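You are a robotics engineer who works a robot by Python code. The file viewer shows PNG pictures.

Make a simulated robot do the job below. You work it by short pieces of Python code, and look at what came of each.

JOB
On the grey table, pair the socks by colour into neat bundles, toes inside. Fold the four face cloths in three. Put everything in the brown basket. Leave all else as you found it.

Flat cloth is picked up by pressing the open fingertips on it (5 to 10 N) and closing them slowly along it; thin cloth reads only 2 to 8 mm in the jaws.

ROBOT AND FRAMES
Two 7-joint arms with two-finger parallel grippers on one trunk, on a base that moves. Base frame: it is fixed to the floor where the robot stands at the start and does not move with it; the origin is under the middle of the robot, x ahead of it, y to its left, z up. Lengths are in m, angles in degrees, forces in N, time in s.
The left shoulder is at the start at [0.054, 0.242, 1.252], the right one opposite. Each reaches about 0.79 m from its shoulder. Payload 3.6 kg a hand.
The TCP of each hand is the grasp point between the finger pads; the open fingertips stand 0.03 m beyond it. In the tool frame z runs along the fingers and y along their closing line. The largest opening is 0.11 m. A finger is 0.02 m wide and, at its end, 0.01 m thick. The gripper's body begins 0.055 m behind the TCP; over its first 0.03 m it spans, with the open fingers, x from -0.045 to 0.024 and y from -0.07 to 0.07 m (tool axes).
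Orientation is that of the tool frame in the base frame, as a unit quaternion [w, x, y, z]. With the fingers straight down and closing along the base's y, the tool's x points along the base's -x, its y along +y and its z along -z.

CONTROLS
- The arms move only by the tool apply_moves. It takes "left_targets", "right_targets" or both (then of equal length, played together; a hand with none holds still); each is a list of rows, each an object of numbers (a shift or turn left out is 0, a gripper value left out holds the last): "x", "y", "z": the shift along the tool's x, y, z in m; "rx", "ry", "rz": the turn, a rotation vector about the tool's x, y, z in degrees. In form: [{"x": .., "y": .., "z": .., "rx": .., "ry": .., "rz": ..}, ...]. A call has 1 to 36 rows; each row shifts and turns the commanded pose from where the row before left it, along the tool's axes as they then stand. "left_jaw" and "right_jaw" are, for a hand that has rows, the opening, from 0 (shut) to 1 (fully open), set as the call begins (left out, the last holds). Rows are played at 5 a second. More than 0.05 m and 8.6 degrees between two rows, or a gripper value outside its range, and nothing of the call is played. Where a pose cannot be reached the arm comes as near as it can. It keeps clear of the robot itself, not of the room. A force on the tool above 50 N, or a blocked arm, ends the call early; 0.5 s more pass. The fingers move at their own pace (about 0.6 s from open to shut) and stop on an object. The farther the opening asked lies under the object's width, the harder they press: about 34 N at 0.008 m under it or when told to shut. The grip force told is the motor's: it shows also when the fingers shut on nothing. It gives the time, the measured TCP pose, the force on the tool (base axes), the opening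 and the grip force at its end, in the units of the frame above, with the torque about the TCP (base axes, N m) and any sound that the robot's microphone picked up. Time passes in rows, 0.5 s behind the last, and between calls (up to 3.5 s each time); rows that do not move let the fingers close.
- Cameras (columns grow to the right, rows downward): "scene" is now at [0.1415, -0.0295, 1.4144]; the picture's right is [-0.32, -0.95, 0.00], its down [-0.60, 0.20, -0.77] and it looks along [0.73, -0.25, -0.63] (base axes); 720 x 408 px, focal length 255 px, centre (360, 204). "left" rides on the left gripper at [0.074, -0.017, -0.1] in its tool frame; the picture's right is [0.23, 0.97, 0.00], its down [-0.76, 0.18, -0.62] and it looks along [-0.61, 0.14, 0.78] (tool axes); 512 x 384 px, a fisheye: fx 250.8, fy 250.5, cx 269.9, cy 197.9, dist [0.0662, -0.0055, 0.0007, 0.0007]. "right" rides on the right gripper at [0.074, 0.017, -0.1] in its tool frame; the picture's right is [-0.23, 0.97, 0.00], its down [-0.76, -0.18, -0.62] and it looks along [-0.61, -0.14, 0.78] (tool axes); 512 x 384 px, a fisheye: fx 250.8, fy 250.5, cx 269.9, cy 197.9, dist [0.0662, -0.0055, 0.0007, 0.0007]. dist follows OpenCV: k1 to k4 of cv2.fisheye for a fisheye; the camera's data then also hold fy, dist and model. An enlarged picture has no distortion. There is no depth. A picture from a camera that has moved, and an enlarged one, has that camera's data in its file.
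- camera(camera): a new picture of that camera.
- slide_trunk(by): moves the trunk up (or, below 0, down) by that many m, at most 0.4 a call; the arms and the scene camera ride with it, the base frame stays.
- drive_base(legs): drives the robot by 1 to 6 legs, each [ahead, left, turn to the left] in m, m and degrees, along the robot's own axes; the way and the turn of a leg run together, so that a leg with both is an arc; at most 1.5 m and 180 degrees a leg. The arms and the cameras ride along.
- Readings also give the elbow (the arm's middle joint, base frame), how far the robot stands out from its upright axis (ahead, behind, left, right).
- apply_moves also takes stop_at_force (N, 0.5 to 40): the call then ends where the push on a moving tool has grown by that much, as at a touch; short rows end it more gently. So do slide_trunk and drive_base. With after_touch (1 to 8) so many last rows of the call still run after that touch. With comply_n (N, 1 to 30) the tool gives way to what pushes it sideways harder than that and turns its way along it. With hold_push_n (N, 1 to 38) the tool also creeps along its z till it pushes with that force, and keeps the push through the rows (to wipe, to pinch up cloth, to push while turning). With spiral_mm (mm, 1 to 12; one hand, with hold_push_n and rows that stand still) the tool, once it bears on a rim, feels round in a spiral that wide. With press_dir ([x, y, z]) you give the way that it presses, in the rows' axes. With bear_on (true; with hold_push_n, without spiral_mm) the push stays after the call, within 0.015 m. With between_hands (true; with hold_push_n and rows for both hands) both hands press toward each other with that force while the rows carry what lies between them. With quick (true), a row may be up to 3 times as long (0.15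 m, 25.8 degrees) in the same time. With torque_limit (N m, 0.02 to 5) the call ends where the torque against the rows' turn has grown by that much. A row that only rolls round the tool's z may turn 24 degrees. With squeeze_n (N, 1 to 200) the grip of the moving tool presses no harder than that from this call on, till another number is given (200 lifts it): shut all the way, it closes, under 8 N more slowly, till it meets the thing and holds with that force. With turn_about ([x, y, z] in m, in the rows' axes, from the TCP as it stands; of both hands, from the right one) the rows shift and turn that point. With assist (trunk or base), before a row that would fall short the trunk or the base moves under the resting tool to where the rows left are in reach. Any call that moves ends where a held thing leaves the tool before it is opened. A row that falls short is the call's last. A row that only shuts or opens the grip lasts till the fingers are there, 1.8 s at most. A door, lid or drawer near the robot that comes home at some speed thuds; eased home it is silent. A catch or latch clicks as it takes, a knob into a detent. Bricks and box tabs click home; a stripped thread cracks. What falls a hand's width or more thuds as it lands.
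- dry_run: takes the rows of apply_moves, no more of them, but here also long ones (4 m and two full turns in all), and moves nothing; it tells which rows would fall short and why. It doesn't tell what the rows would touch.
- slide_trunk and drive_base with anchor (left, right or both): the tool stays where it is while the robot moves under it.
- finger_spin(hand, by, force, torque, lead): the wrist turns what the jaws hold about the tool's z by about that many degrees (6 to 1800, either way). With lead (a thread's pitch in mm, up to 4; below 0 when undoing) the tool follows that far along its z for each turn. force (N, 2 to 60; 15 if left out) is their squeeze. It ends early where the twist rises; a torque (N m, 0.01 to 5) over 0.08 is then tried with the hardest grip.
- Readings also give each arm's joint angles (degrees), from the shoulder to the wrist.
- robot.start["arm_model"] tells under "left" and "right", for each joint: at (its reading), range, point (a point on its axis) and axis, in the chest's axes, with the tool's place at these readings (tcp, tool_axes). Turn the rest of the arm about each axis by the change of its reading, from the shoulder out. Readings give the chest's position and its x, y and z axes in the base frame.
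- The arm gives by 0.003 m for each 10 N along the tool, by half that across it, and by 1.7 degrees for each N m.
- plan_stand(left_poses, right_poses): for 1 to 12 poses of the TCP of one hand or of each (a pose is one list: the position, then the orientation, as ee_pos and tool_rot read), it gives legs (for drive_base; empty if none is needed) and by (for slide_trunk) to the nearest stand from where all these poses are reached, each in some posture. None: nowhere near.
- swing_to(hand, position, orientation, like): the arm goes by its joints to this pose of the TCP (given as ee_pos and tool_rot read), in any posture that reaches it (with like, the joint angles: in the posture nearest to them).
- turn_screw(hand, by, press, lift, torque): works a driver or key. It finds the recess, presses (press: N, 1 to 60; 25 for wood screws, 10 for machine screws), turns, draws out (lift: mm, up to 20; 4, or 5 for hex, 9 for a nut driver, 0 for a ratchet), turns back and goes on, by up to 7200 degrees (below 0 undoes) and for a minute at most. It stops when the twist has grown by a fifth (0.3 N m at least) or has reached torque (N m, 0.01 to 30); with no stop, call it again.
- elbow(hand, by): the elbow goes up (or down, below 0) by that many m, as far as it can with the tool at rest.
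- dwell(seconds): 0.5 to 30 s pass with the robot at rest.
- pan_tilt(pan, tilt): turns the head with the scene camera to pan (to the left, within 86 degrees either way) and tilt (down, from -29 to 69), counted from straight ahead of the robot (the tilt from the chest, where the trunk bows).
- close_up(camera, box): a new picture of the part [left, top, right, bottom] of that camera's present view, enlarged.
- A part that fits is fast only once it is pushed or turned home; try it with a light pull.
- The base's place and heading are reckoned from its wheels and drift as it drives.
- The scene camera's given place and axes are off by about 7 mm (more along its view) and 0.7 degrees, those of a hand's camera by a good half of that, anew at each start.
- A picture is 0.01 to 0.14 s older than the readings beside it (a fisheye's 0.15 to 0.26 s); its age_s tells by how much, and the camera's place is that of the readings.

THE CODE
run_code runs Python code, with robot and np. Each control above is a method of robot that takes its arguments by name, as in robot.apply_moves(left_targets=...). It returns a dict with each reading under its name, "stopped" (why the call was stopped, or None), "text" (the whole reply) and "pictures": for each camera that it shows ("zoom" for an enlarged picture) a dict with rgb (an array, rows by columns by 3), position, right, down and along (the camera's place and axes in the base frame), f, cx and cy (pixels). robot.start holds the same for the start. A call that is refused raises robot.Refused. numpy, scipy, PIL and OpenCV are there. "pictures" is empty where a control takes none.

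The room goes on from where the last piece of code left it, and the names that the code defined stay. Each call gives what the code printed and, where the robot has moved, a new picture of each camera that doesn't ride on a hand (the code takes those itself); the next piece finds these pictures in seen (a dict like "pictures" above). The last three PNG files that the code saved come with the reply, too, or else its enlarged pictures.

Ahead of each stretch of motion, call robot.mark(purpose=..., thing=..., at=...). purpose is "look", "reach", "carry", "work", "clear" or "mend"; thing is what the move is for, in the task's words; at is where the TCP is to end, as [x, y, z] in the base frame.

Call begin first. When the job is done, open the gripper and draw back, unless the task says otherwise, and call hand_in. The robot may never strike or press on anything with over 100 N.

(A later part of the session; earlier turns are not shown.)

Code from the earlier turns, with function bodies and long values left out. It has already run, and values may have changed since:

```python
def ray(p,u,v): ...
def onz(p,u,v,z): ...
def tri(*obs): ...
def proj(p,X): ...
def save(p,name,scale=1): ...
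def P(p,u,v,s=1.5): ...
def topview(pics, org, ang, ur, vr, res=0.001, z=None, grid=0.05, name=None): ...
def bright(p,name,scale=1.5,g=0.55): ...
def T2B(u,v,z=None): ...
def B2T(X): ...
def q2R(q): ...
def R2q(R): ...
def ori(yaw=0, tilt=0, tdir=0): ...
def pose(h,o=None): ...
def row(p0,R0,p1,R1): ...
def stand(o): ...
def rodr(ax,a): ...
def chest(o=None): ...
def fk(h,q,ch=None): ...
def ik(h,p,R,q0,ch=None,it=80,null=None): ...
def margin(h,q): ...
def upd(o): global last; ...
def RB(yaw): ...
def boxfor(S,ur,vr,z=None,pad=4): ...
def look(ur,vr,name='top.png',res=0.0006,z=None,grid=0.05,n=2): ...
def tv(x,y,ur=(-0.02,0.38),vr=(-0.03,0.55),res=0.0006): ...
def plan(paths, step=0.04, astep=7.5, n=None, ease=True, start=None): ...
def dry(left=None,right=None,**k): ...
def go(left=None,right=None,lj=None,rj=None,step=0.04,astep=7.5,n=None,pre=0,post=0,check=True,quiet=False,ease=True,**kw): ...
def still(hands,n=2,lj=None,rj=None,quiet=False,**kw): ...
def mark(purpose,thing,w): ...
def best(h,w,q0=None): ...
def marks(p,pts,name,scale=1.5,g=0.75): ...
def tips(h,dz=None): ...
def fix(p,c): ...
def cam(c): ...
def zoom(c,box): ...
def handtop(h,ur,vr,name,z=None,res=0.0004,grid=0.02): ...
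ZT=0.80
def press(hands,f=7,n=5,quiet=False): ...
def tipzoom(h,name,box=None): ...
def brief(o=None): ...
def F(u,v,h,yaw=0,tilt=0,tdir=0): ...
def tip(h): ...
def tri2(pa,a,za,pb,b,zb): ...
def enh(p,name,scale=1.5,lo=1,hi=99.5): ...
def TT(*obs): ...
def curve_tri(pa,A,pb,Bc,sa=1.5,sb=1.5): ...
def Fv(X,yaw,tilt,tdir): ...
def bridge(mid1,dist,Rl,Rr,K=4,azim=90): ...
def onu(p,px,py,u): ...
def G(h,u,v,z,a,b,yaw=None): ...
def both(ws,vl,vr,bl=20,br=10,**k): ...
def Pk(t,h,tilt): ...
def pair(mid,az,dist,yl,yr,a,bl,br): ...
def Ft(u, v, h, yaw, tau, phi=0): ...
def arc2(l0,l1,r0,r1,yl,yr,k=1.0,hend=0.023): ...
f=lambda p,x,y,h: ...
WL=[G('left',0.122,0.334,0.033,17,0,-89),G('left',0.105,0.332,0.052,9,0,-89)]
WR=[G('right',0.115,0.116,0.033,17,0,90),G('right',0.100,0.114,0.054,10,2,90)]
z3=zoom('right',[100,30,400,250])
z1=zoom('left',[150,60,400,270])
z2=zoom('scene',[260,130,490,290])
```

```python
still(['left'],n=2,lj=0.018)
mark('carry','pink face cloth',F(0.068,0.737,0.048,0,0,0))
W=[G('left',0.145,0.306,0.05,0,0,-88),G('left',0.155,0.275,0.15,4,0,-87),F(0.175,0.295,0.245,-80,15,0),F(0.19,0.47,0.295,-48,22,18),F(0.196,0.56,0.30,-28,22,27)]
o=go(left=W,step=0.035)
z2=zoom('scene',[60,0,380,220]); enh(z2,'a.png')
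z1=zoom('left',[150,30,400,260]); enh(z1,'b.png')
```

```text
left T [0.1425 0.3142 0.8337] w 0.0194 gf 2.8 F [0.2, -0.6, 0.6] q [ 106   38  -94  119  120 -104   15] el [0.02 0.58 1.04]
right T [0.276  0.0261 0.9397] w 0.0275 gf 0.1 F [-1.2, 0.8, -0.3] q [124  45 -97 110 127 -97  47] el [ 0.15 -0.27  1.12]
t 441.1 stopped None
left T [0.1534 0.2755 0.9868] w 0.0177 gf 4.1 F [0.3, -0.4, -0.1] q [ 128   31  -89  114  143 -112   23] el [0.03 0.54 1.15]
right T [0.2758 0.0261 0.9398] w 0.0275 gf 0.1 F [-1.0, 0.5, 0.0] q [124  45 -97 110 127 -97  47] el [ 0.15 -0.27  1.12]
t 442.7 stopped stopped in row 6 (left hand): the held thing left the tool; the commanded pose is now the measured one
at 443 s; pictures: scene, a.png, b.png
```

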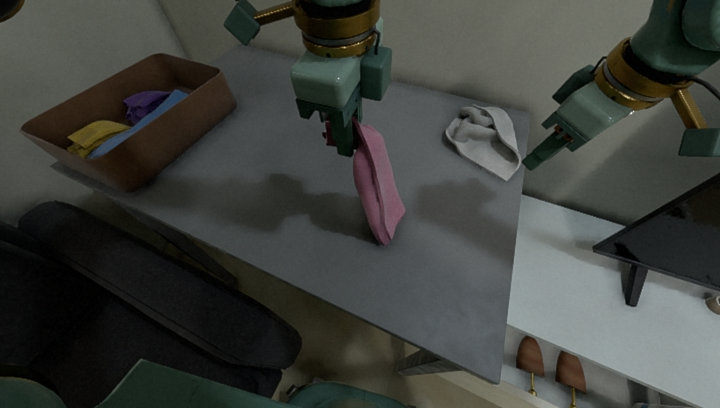

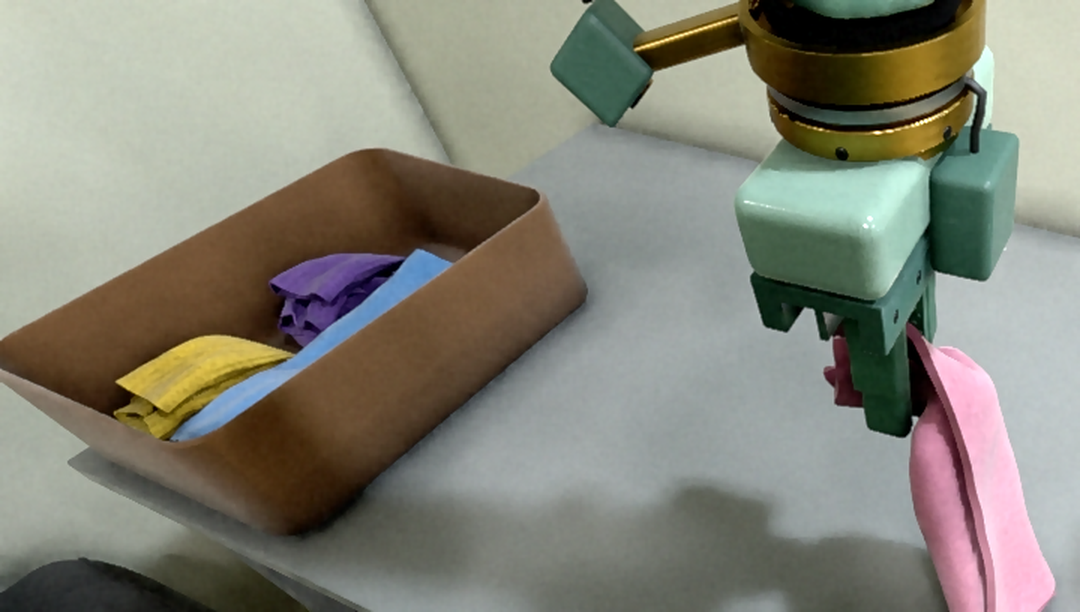

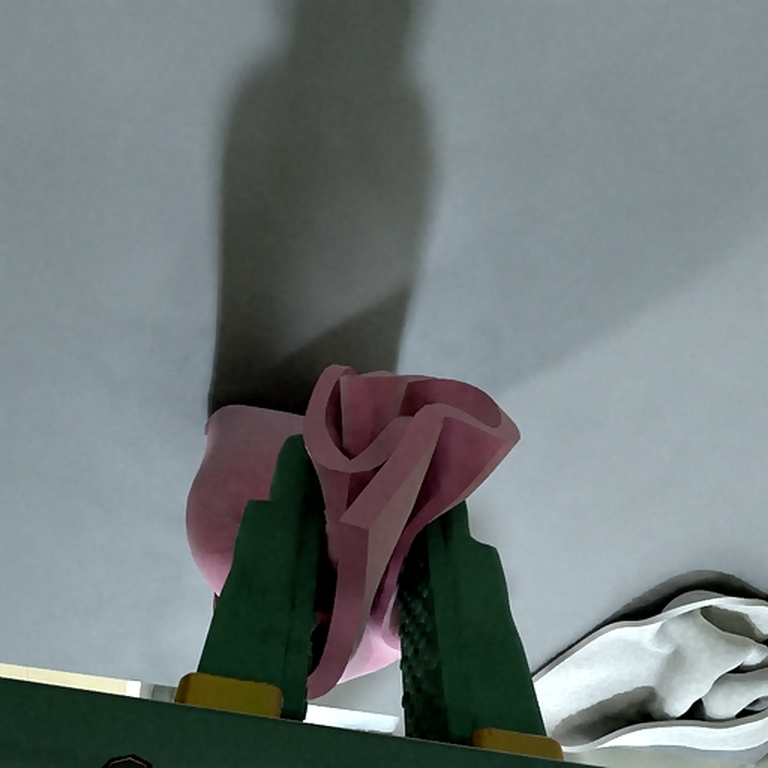

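```python
W=[F(0.175,0.295,0.245,-80,15,0),F(0.19,0.47,0.295,-48,22,18),F(0.196,0.56,0.30,-28,22,27)]
o=go(left=W,step=0.035)
z2=zoom('scene',[60,0,380,220]); enh(z2,'a.png')
z1=zoom('left',[150,30,400,260]); enh(z1,'b.png')
```

```text
left T [0.1858 0.555  1.1275] w 0.0177 gf 3.0 F [0.1, -0.5, 0.9] q [ 149   58  -99   95  142 -127   41] el [-0.11  0.63  1.17]
right T [0.276  0.0261 0.9398] w 0.0275 gf 0.1 F [-0.9, 0.7, -0.1] q [124  45 -97 110 127 -97  47] el [ 0.15 -0.27  1.12]
t 446.0 stopped None
at 447 s; pictures: scene, a.png, b.png
```

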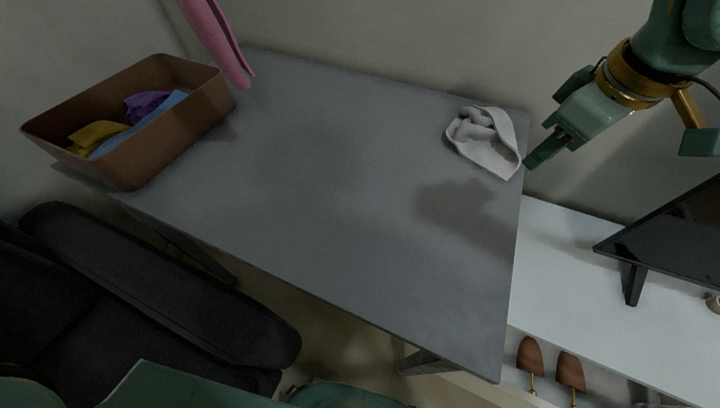

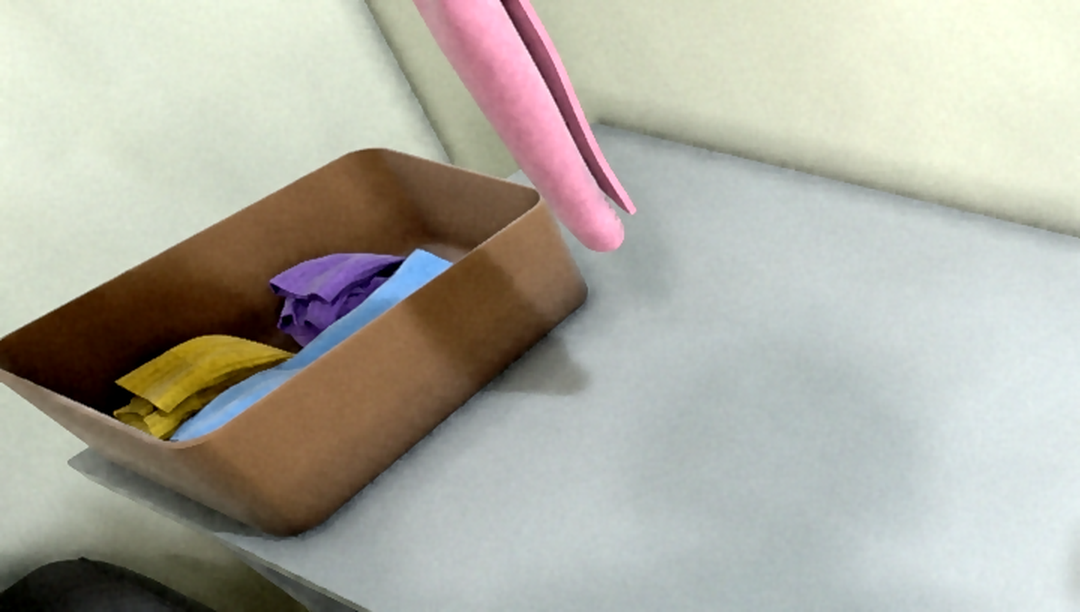

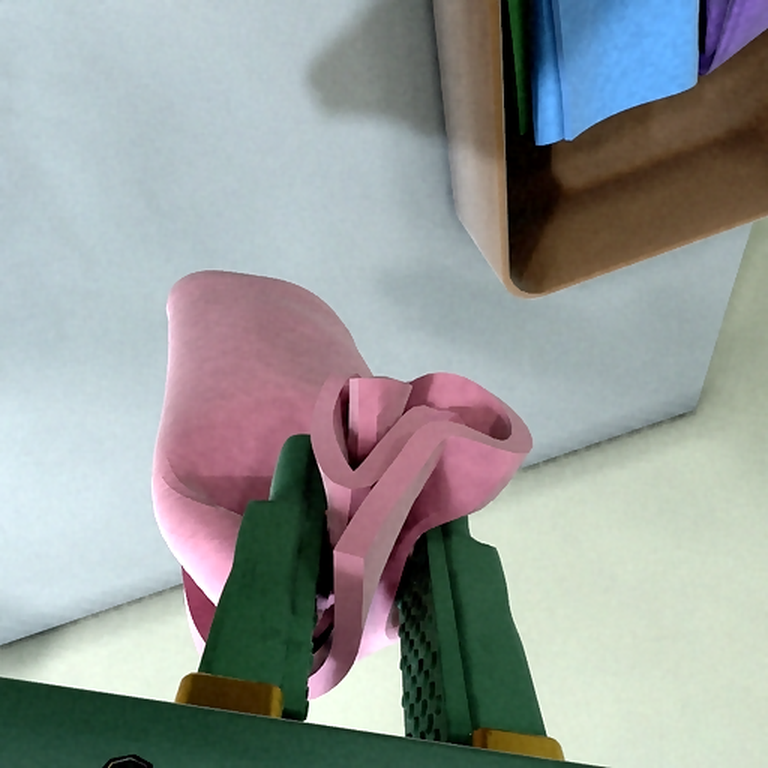

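```python
r=TT(P(z2,612,250),P(z1,178,282)); print(r)
assert r[0][2]>0.105
o=go(left=[F(0.20,0.655,0.305,-10,22,35),F(0.21,0.745,0.285,2,20,38)],step=0.03,post=1)
z2=zoom('scene',[10,0,270,200]); enh(z2,'a.png')
z1=zoom('left',[130,0,400,260]); enh(z1,'b.png')
```

```text
(array([0.2242, 0.5125, 0.136 ]), [0.0004, 0.0004])
left T [0.2009 0.7389 1.1136] w 0.0177 gf 3.1 F [0.6, -0.6, 0.4] q [ 142   58  -98   60  129 -124   34] el [-0.1   0.63  1.16]
right T [0.2759 0.0261 0.9399] w 0.0275 gf 0.0 F [-1.2, 0.9, -0.2] q [124  45 -97 110 127 -97  47] el [ 0.15 -0.27  1.12]
t 448.7 stopped None
at 449 s; pictures: scene, a.png, b.png
```

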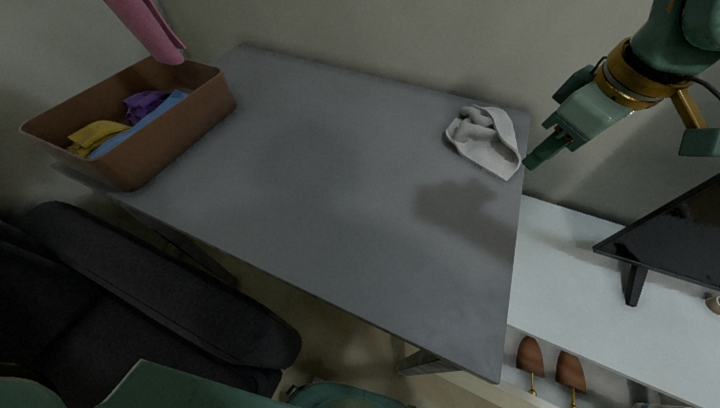

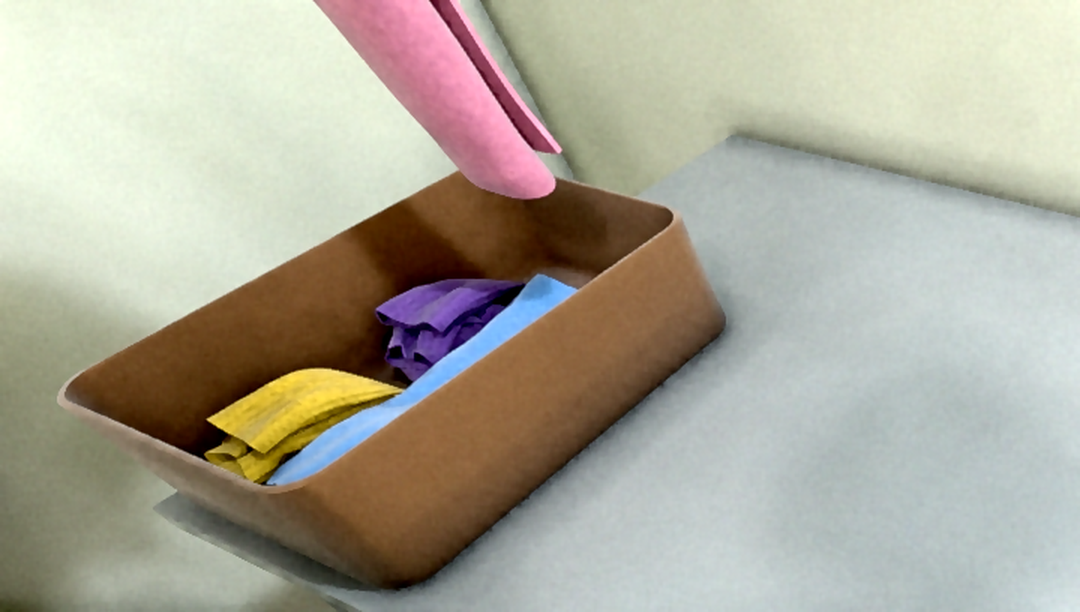

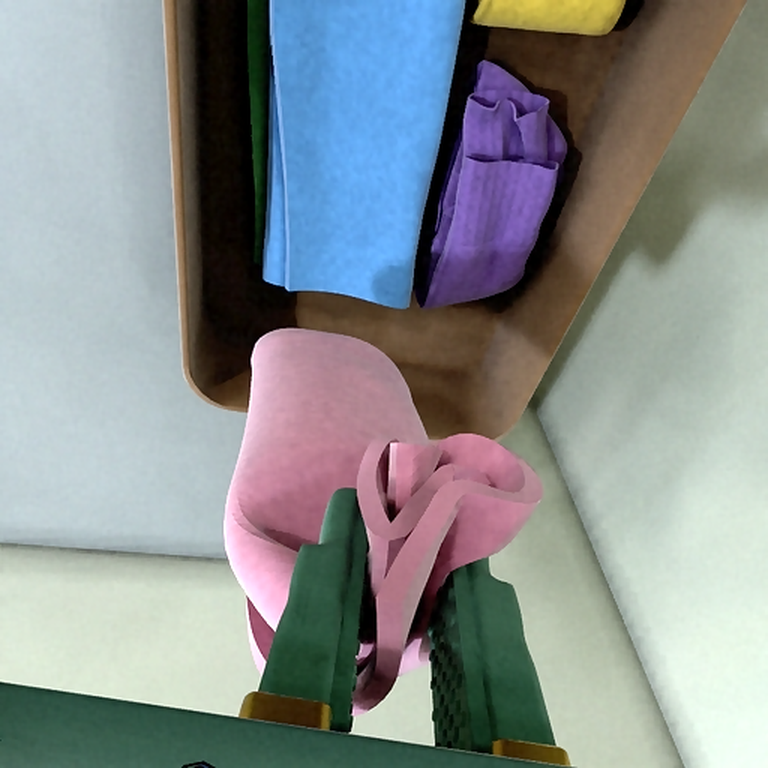

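```python
print(TT(P(z2,548,194),P(z1,257,342)),TT(P(z2,480,187),P(z1,372,345)),TT(P(z2,520,198),P(z1,300,329)),tip('left'))
print('blue far', TT(P(z2,539,274),P(z1,408,306)))
```

```text
(array([0.2555, 0.7082, 0.1285]), [0.0016, 0.0016]) (array([0.2479, 0.7648, 0.1249]), [0.0017, 0.0017]) (array([0.2475, 0.7279, 0.125 ]), [0.001, 0.001]) [0.209  0.7452 0.2854]
blue far (array([0.2682, 0.8023, 0.0404]), [0.0004, 0.0004])
at 449 s; pictures: none, as the robot has not moved
```

```python
o=go(left=[F(0.236,0.750,0.226,2,20,38),F(0.224,0.750,0.192,1,17,36),F(0.181,0.748,0.148,0,11,30),F(0.127,0.745,0.102,0,4,20),F(0.086,0.743,0.064,0,0,0),F(0.069,0.742,0.047,0,0,0)],step=0.022,post=1)
z1=zoom('left',[100,0,440,290]); enh(z1,'b.png')
z2=zoom('scene',[10,30,250,200]); enh(z2,'a.png')
```

```text
left T [0.0709 0.7416 0.8768] w 0.0173 gf 3.9 F [1.0, -0.8, 1.1] q [ 119   85 -100   88  127 -112   29] el [-0.21  0.67  1.06]
right T [0.276  0.0261 0.9397] w 0.0275 gf 0.1 F [-1.1, 0.3, 0.0] q [124  45 -97 110 127 -97  47] el [ 0.15 -0.27  1.12]
t 454.2 stopped None
at 454 s; pictures: scene, b.png, a.png
```

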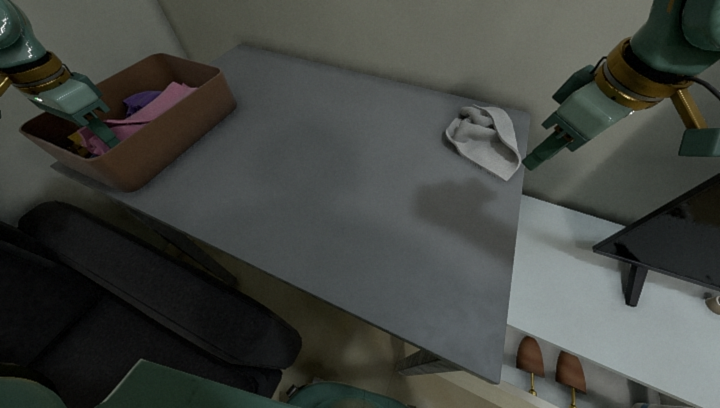

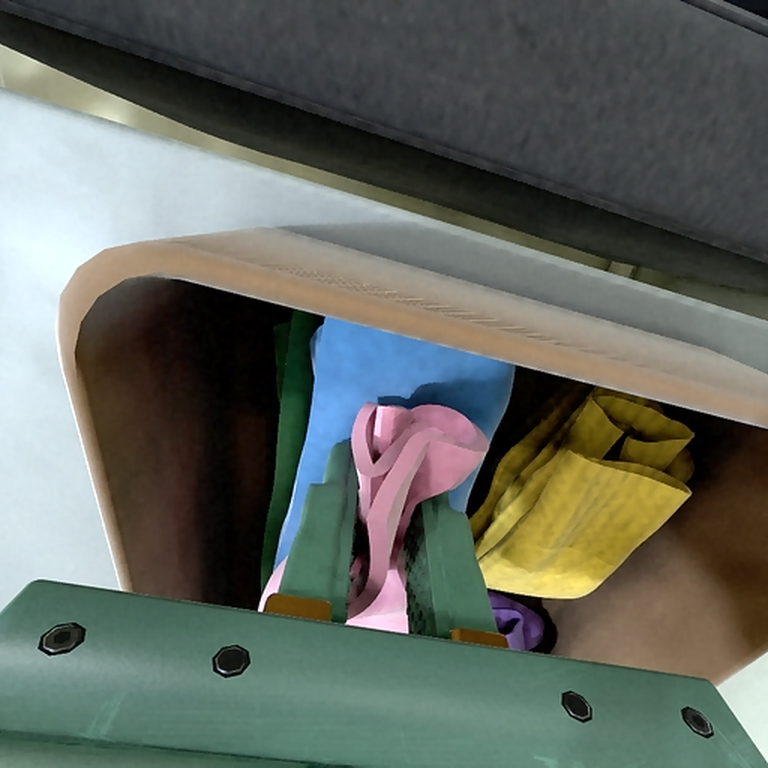

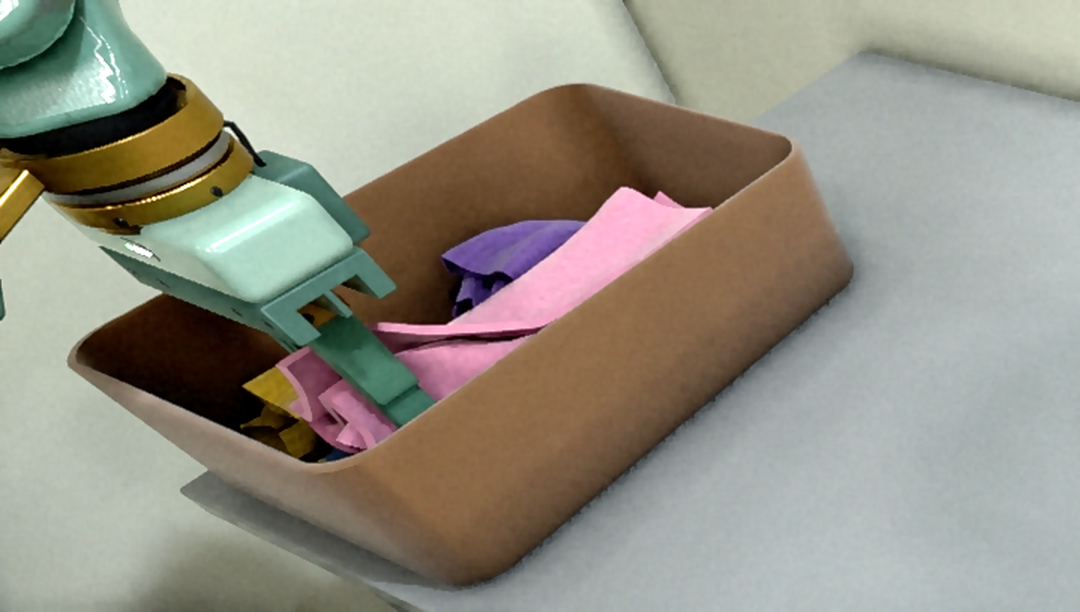

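```python
o=go(left=[F(0.064,0.742,0.047,0,0,0)],n=1,quiet=True)
mark('clear','pink face cloth',F(0.12,0.735,0.16,0,0,0))
still(['left'],n=3,lj=0.076,squeeze_n=30)
o=go(left=[F(0.067,0.743,0.11,0,0,0),F(0.11,0.735,0.15,0,0,0)],step=0.03)
z1=zoom('left',[100,0,440,290]); enh(z1,'b.png')
z2=zoom('scene',[10,30,250,200]); enh(z2,'a.png')
_=handtop('left',(-0.02,0.34),(0.64,0.92),'c.png',z=ZT+0.055)
```

```text
left T [0.0643 0.7424 0.8764] w 0.0762 gf 0.0 F [0.1, -0.2, 0.3] q [ 119   86 -100   88  128 -113   29] el [-0.22  0.67  1.06]
right T [0.2758 0.0262 0.9398] w 0.0275 gf 0.1 F [-0.9, 0.6, -0.5] q [124  45 -97 110 127 -97  47] el [ 0.15 -0.27  1.12]
t 456.1 stopped None
left T [0.11   0.7341 0.9808] w 0.0762 gf 0.0 F [0.5, -0.4, -0.4] q [ 133   74 -101   77  143 -134   41] el [-0.16  0.66  1.09]
right T [0.276  0.0263 0.9397] w 0.0275 gf 0.1 F [-0.1, 0.6, -0.6] q [124  45 -98 110 127 -97  47] el [ 0.15 -0.27  1.12]
t 457.7 stopped None
at 458 s; pictures: scene, b.png, a.png, c.png
```

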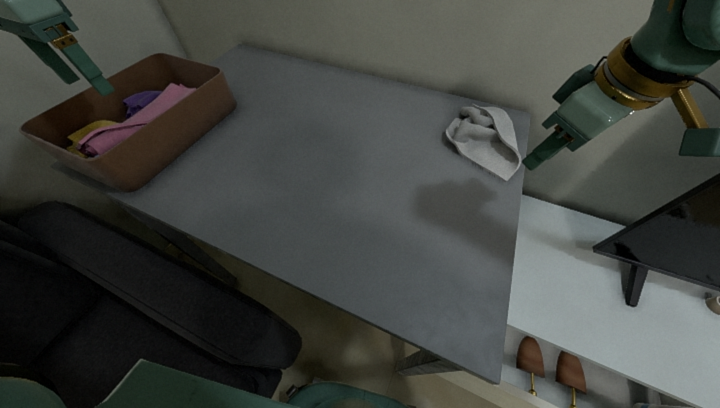

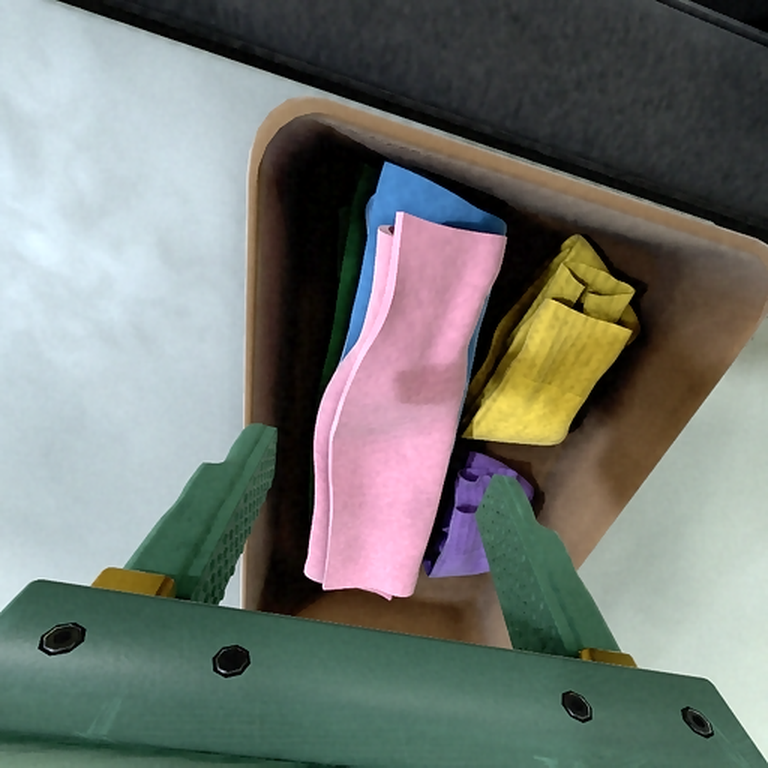

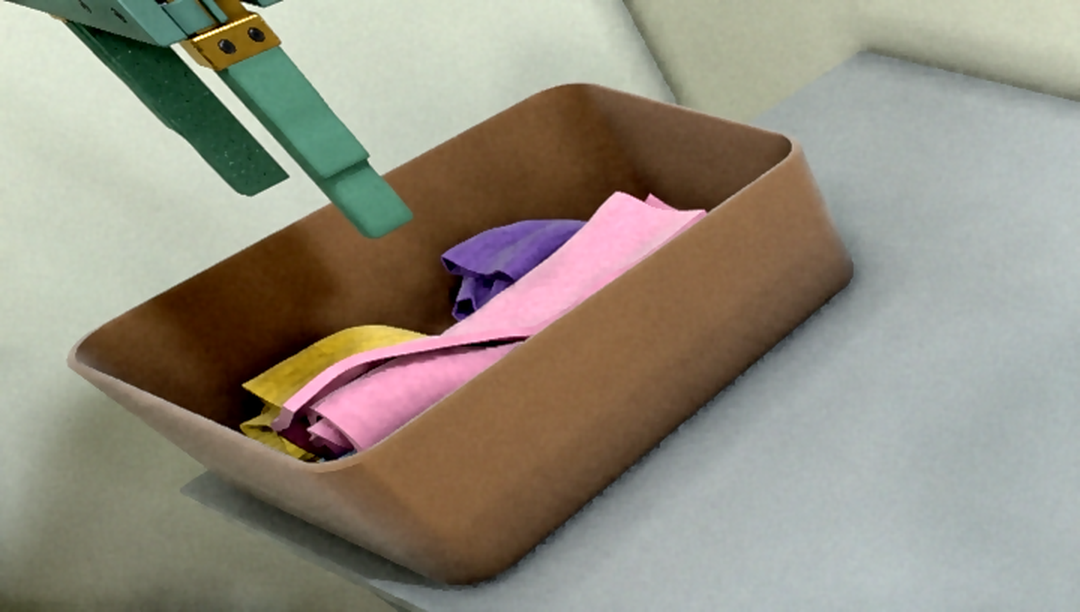

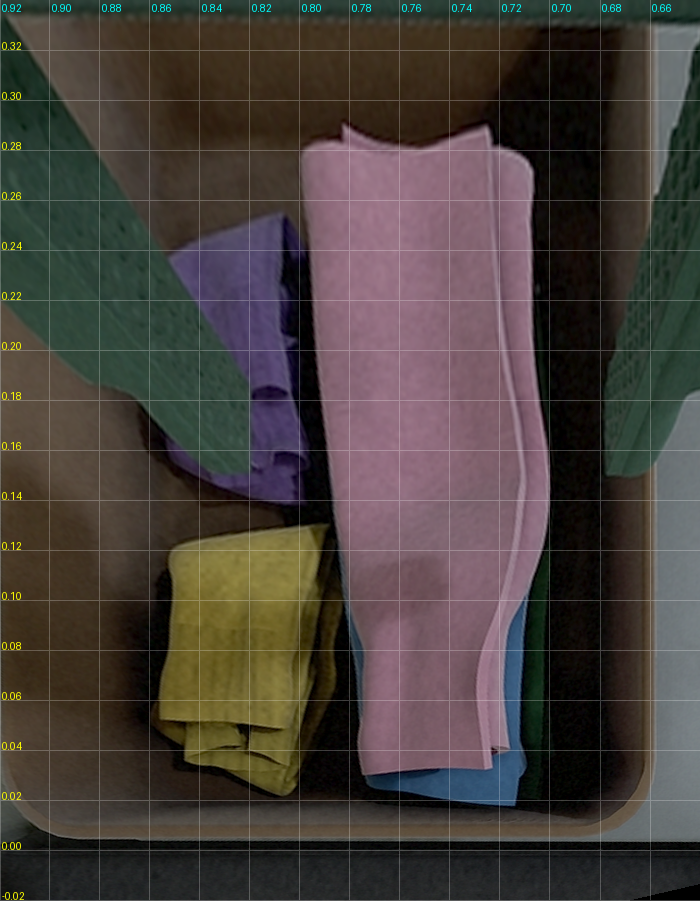

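```python
z4=zoom('scene',[65,112,140,170]); enh(z4,'a.png')
z3=zoom('left',[240,70,350,180]); enh(z3,'b.png')
print(TT(P(z2,276,424),P(z1,398,212)),TT(P(z2,617,193),P(z1,411,595)))
```

```text
(array([0.0278, 0.7235, 0.0892]), [0.0052, 0.0052]) (array([0.265 , 0.7947, 0.0629]), [0.0037, 0.0037])
at 458 s; pictures: a.png, b.png
```

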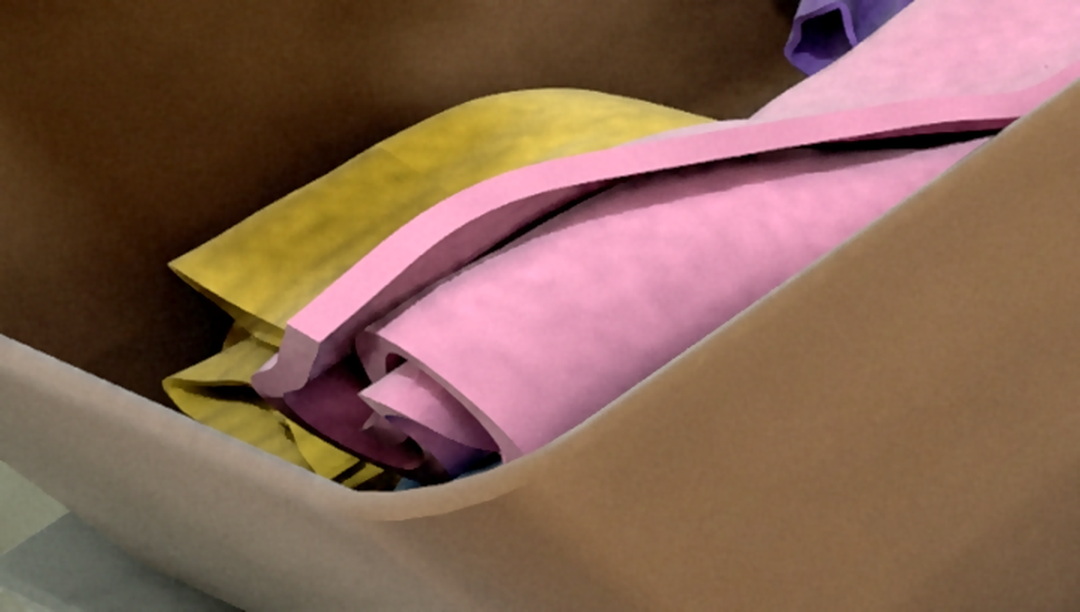

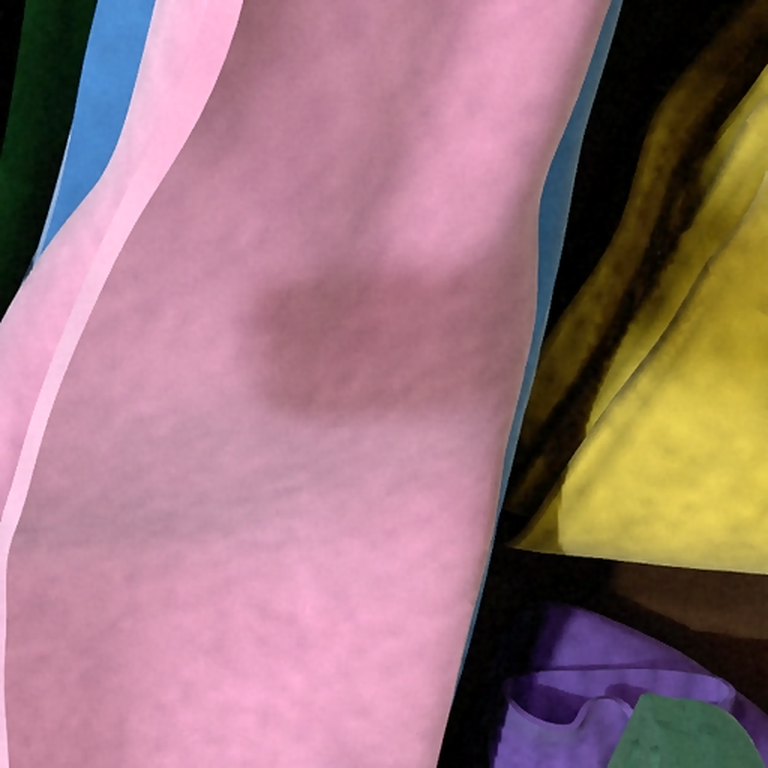

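```python
mark('work','pink face cloth',F(0.060,0.747,0.052,0,0,0))
o=go(left=[F(0.075,0.744,0.125,0,0,0),F(0.060,0.749,0.088,0,0,0)],step=0.025,lj=0.004,quiet=True)
o=go(left=[F(0.060,0.748,0.045,0,0,0)],step=0.007,ease=False,stop_at_force=2)
z1=zoom('left',[160,50,400,250]); enh(z1,'b.png')
z4=zoom('scene',[55,100,150,175]); enh(z4,'a.png')
```

```text
left T [0.0598 0.7483 0.8848] w 0.0041 gf 0.1 F [0.1, 0.2, 2.1] q [ 122   87 -102   88  129 -115   28] el [-0.22  0.67  1.06]
right T [0.2758 0.0261 0.9397] w 0.0275 gf 0.1 F [-0.9, 0.3, -0.2] q [124  45 -98 110 127 -97  47] el [ 0.15 -0.27  1.12]
t 461.5 stopped stopped in row 7 (left hand): the force on the tool changed by as much as was asked; the commanded pose now lies on the row's line, as far along as the tool got
at 461 s; pictures: scene, b.png, a.png
```

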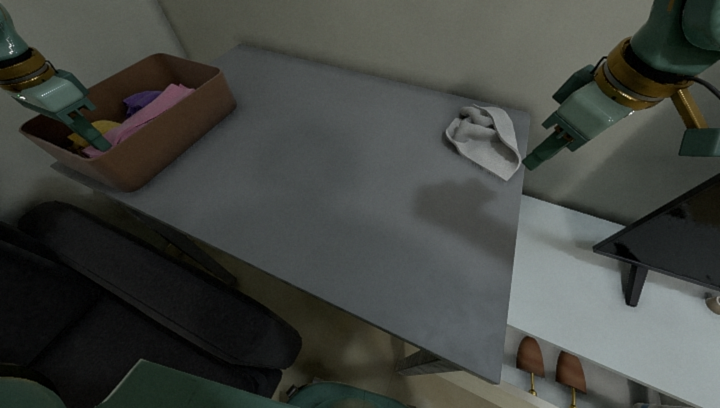

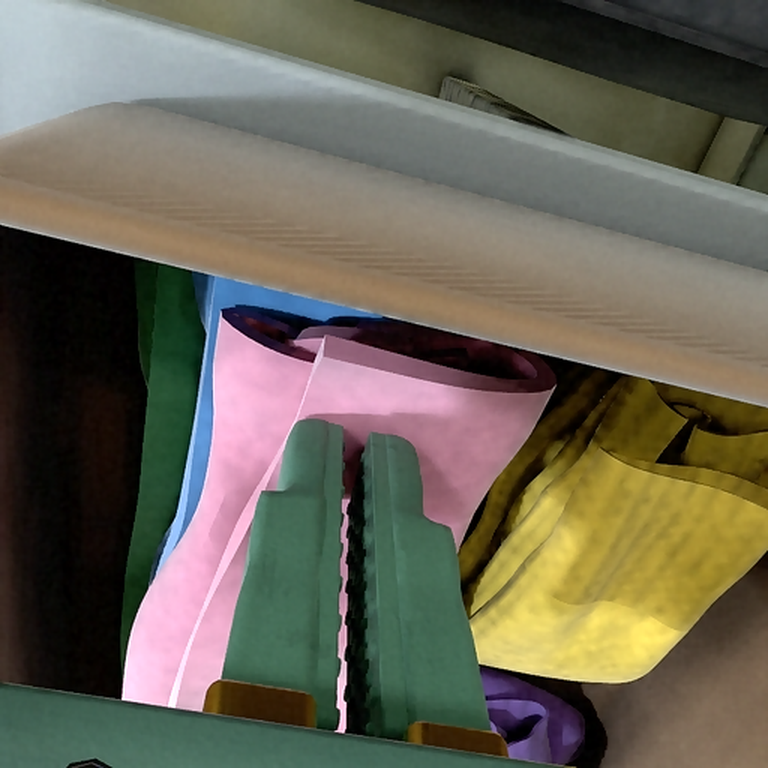

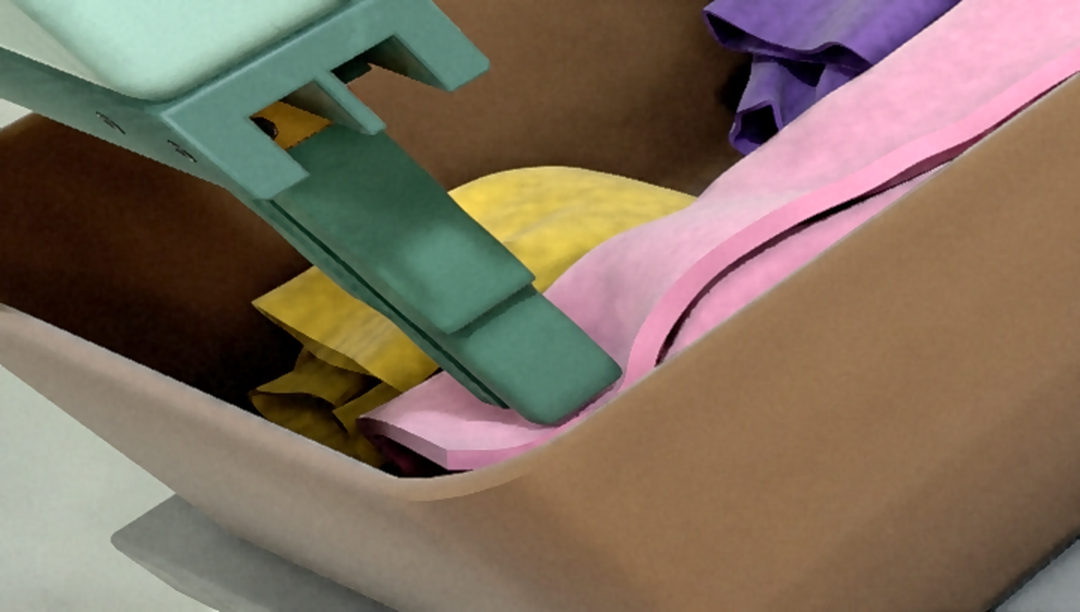

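```python
mark('clear','pink face cloth',F(0.11,0.725,0.145,0,0,0))
o=go(left=[F(0.064,0.747,0.11,0,0,0),F(0.12,0.715,0.15,-4,0,0)],step=0.03,lj=0.036,quiet=True)
_=handtop('left',(-0.02,0.34),(0.64,0.92),'c.png',z=ZT+0.055)
pr=cam('right'); b=[proj(pr,T2B(u,v,ZT+h)) for u in (0.32,0.58) for v in (0.0,0.19) for h in (0,0.04)]; b=np.array(b); print(b.min(0),b.max(0))
zr=zoom('right',[max(0,b[:,0].min()),max(0,b[:,1].min()),min(512,b[:,0].max()),min(384,b[:,1].max())]); enh(zr,'b.png')
zw=zoom('scene',[435,95,535,190]); enh(zw,'a.png')
```

```text
[118.3289  87.1439] [342.6183 268.95  ]
at 463 s; pictures: scene, c.png, b.png, a.png
```

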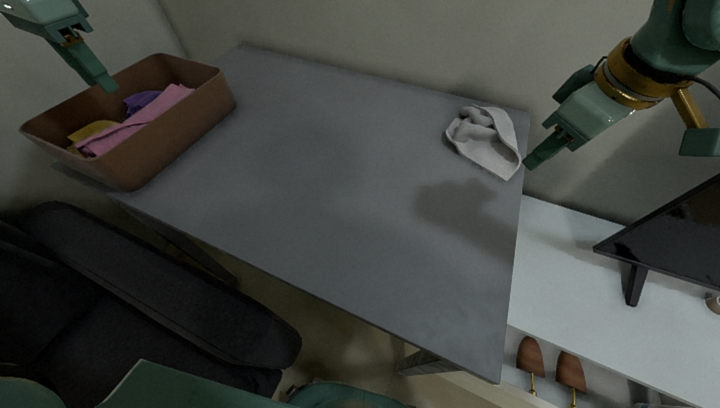

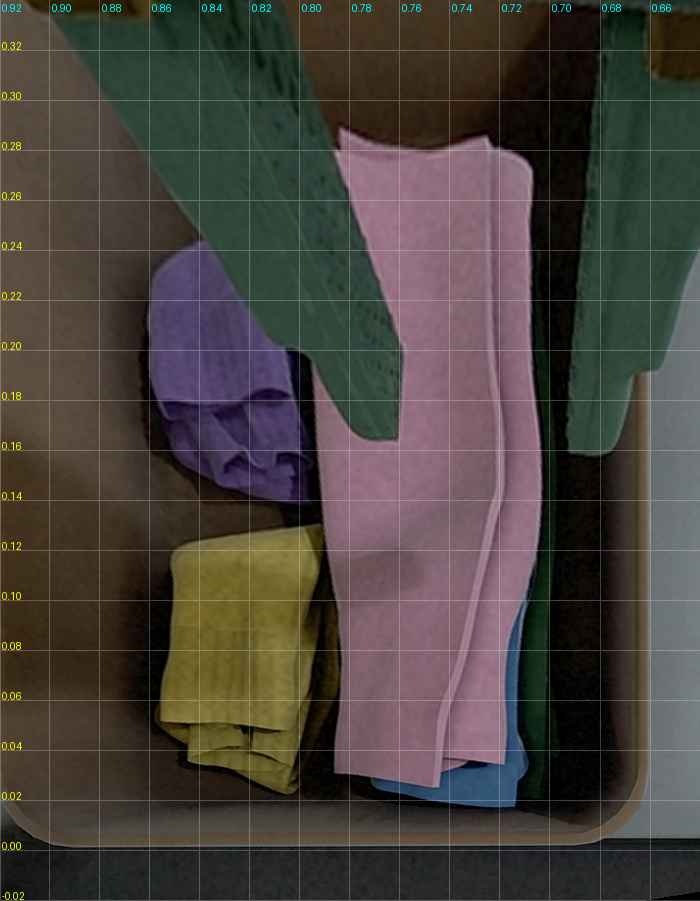

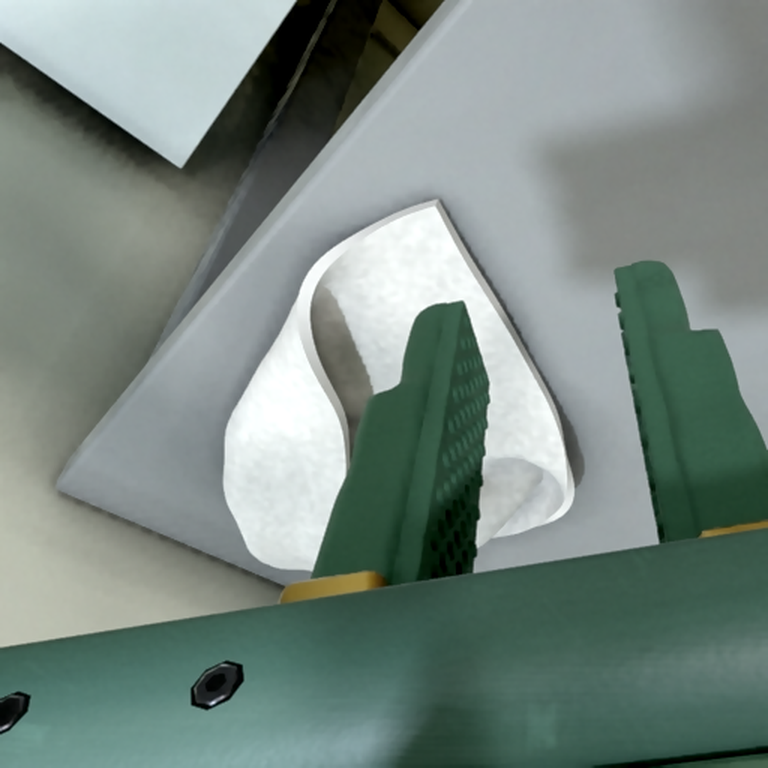

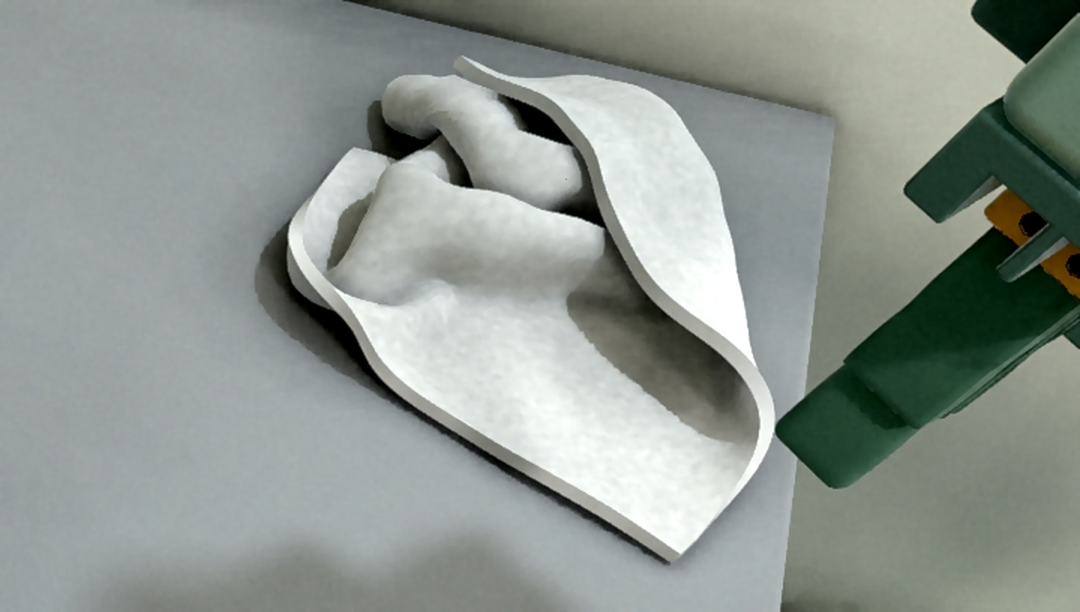

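```python
mark('reach','white face cloth',Ft(0.347,0.042,0.003,105,0,0))
WL=[F(0.19,0.60,0.16,-22,6,-10),F(0.26,0.45,0.15,-45,12,-25),F(0.30,0.33,0.13,-62,18,-35)]
WR=[Ft(0.30,0.032,0.095,75,6,-5),Ft(0.325,0.036,0.07,95,3,-2),Ft(0.341,0.040,0.045,112,0,0)]
o=go(left=WL,right=WR,rj=0.036,step=0.04)
pl=cam('left'); b=np.array([proj(pl,T2B(u,v,ZT+h)) for u in (0.32,0.58) for v in (0.0,0.19) for h in (0,0.04)]); print(b.min(0),b.max(0))
enh(pl,'a.png')
z3=zoom('right',[100,30,400,280]); enh(z3,'b.png')
```

```text
left T [0.2916 0.3338 0.9576] w 0.036 gf 0.1 F [-0.2, -0.6, 1.1] q [ 112   34  -81   92  123 -102   17] el [0.03 0.56 1.08]
right T [0.3411 0.0399 0.8754] w 0.0357 gf 0.0 F [-1.2, 0.5, 0.0] q [ 110   32  -91   84  128 -111  -13] el [ 0.18 -0.2   1.06]
t 466.0 stopped None
[149.98 156.48] [331.4976 265.0054]
at 466 s; pictures: scene, a.png, b.png
```

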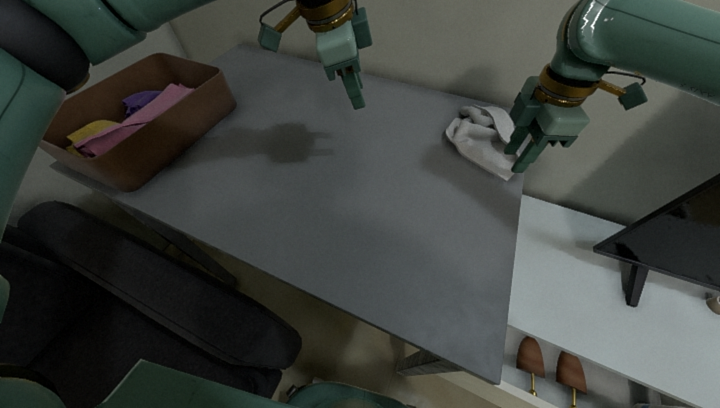

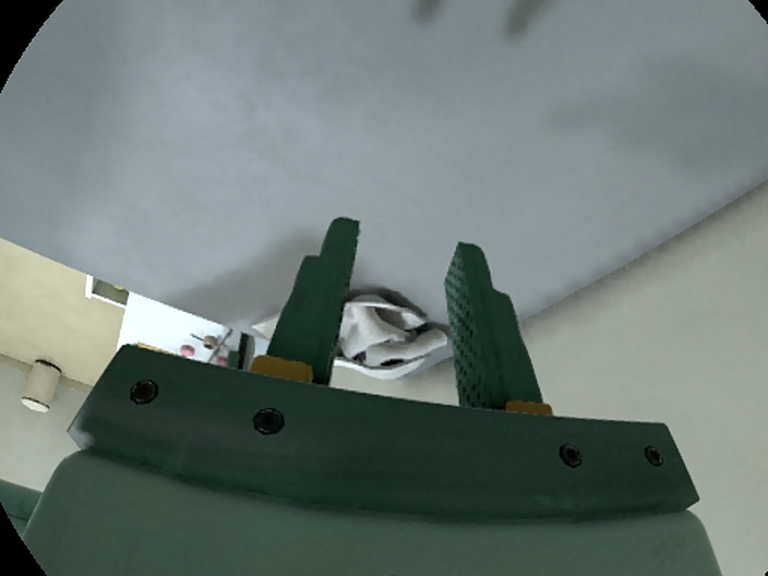

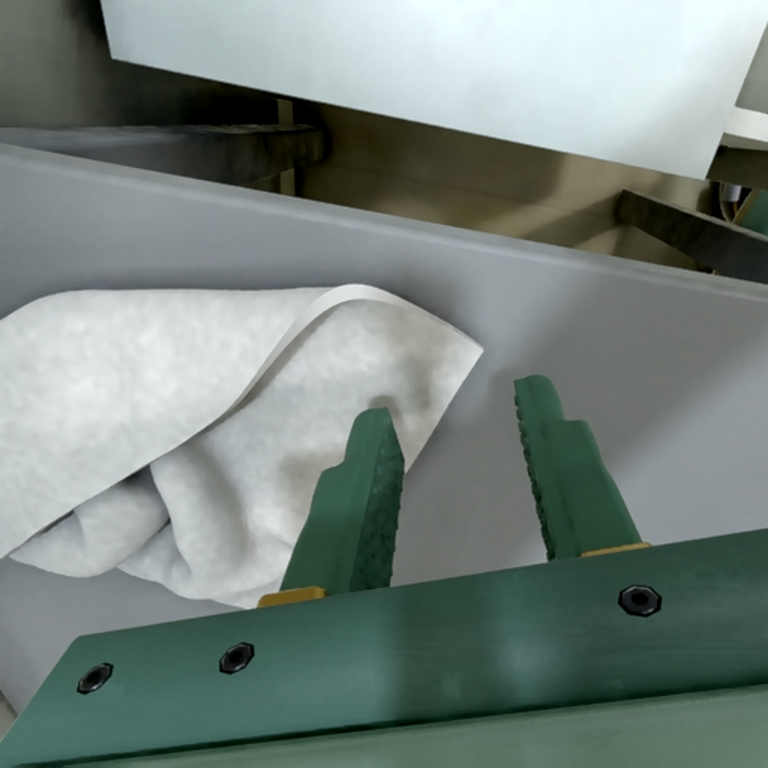

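```python
zl=zoom('left',[222,180,312,265]); enh(zl,'a.png')
_=handtop('right',(0.30,0.44),(-0.02,0.12),'b.png',z=ZT+0.004,res=0.00025,grid=0.01)
print(B2T(onz(z3,483/1.5,349/1.5,ZT+0.004)))
```

```text
[0.3339 0.0297 0.804 ]
at 466 s; pictures: a.png, b.png
```

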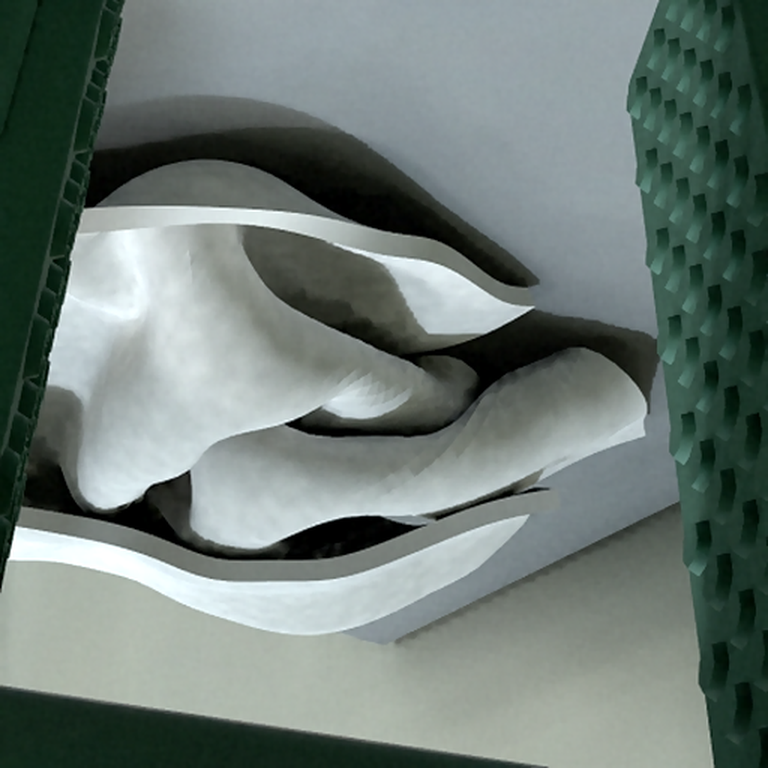

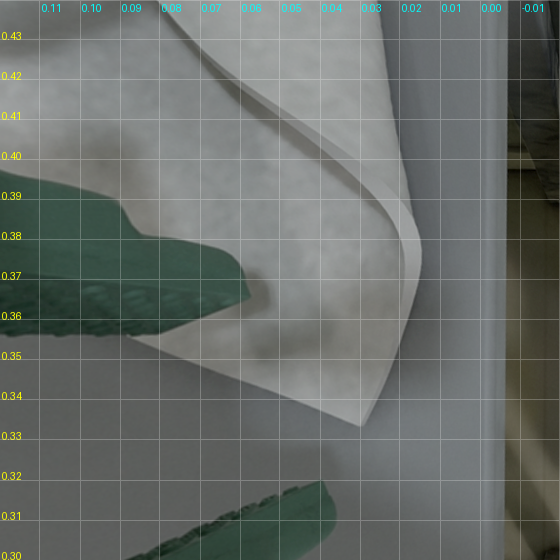

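```python
print('B',TT(P(zl,533,305),P(zw,354,148)))
print('D',TT(P(zl,555,500),P(zw,460,60)))
curve_tri(zl,[(100,218),(200,215),(300,220),(380,240),(440,253),(490,285)],zw,[(400,392),(365,335),(335,300),(305,262),(293,230),(305,205),(330,175),(354,148)])
print('BC',TT(P(zl,480,335),P(zw,385,157)))
```

```text
B (array([0.4875, 0.1646, 0.0133]), [0.0033, 0.0033])
D (array([0.5129, 0.141 , 0.0405]), [0.0032, 0.0032])
(100, 218) [0.3836 0.1651 0.0351] [0.0, 0.0] [306. 264.]
(200, 215) [0.3996 0.1717 0.0321] [0.0, 0.0] [295. 236.]
(300, 220) [0.4208 0.173  0.0257] [0.0001, 0.0001] [301. 213.]
(380, 240) [0.4421 0.1708 0.0212] [0.0001, 0.0001] [319. 189.]
(440, 253) [0.4596 0.1687 0.0165] [0.0, 0.0] [332. 173.]
(490, 285) [0.4766 0.1649 0.0161] [0.0001, 0.0001] [353. 149.]
BC (array([0.4829, 0.1532, 0.0162]), [0.0034, 0.0034])
at 466 s; pictures: none, as the robot has not moved
```

```python
o=go(right=[Ft(0.3463,0.0355,0.013,114,0,0)],step=0.015,quiet=True)
press(['right'],7,n=4,quiet=True)
still(['right'],n=4,rj=0,hold_push_n=7,squeeze_n=30)
z3=zoom('right',[170,70,370,250]); enh(z3,'b.png')
for w in ([F(0.36,0.06,0.12,114,8,40),F(0.35,0.10,0.25,114,22,40),F(0.31,0.12,0.35,114,36,45)],
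          [F(0.36,0.06,0.12,114,8,30),F(0.35,0.10,0.25,114,20,30),F(0.30,0.13,0.35,114,30,35)]):
    dry(None,w)
```

```text
left T [0.2907 0.334  0.9572] w 0.036 gf 0.1 F [-0.5, -0.5, 1.0] q [ 112   34  -81   92  122 -101   17] el [0.03 0.56 1.08]
right T [0.3468 0.036  0.8333] w 0.0041 gf 33.0 F [-0.8, 0.5, 7.5] q [ 104   32  -90   83  121 -106  -18] el [ 0.18 -0.2   1.03]
t 470.1 stopped None
DRY: every row is in reach
DRY: every row is in reach
at 470 s; pictures: scene, b.png
```

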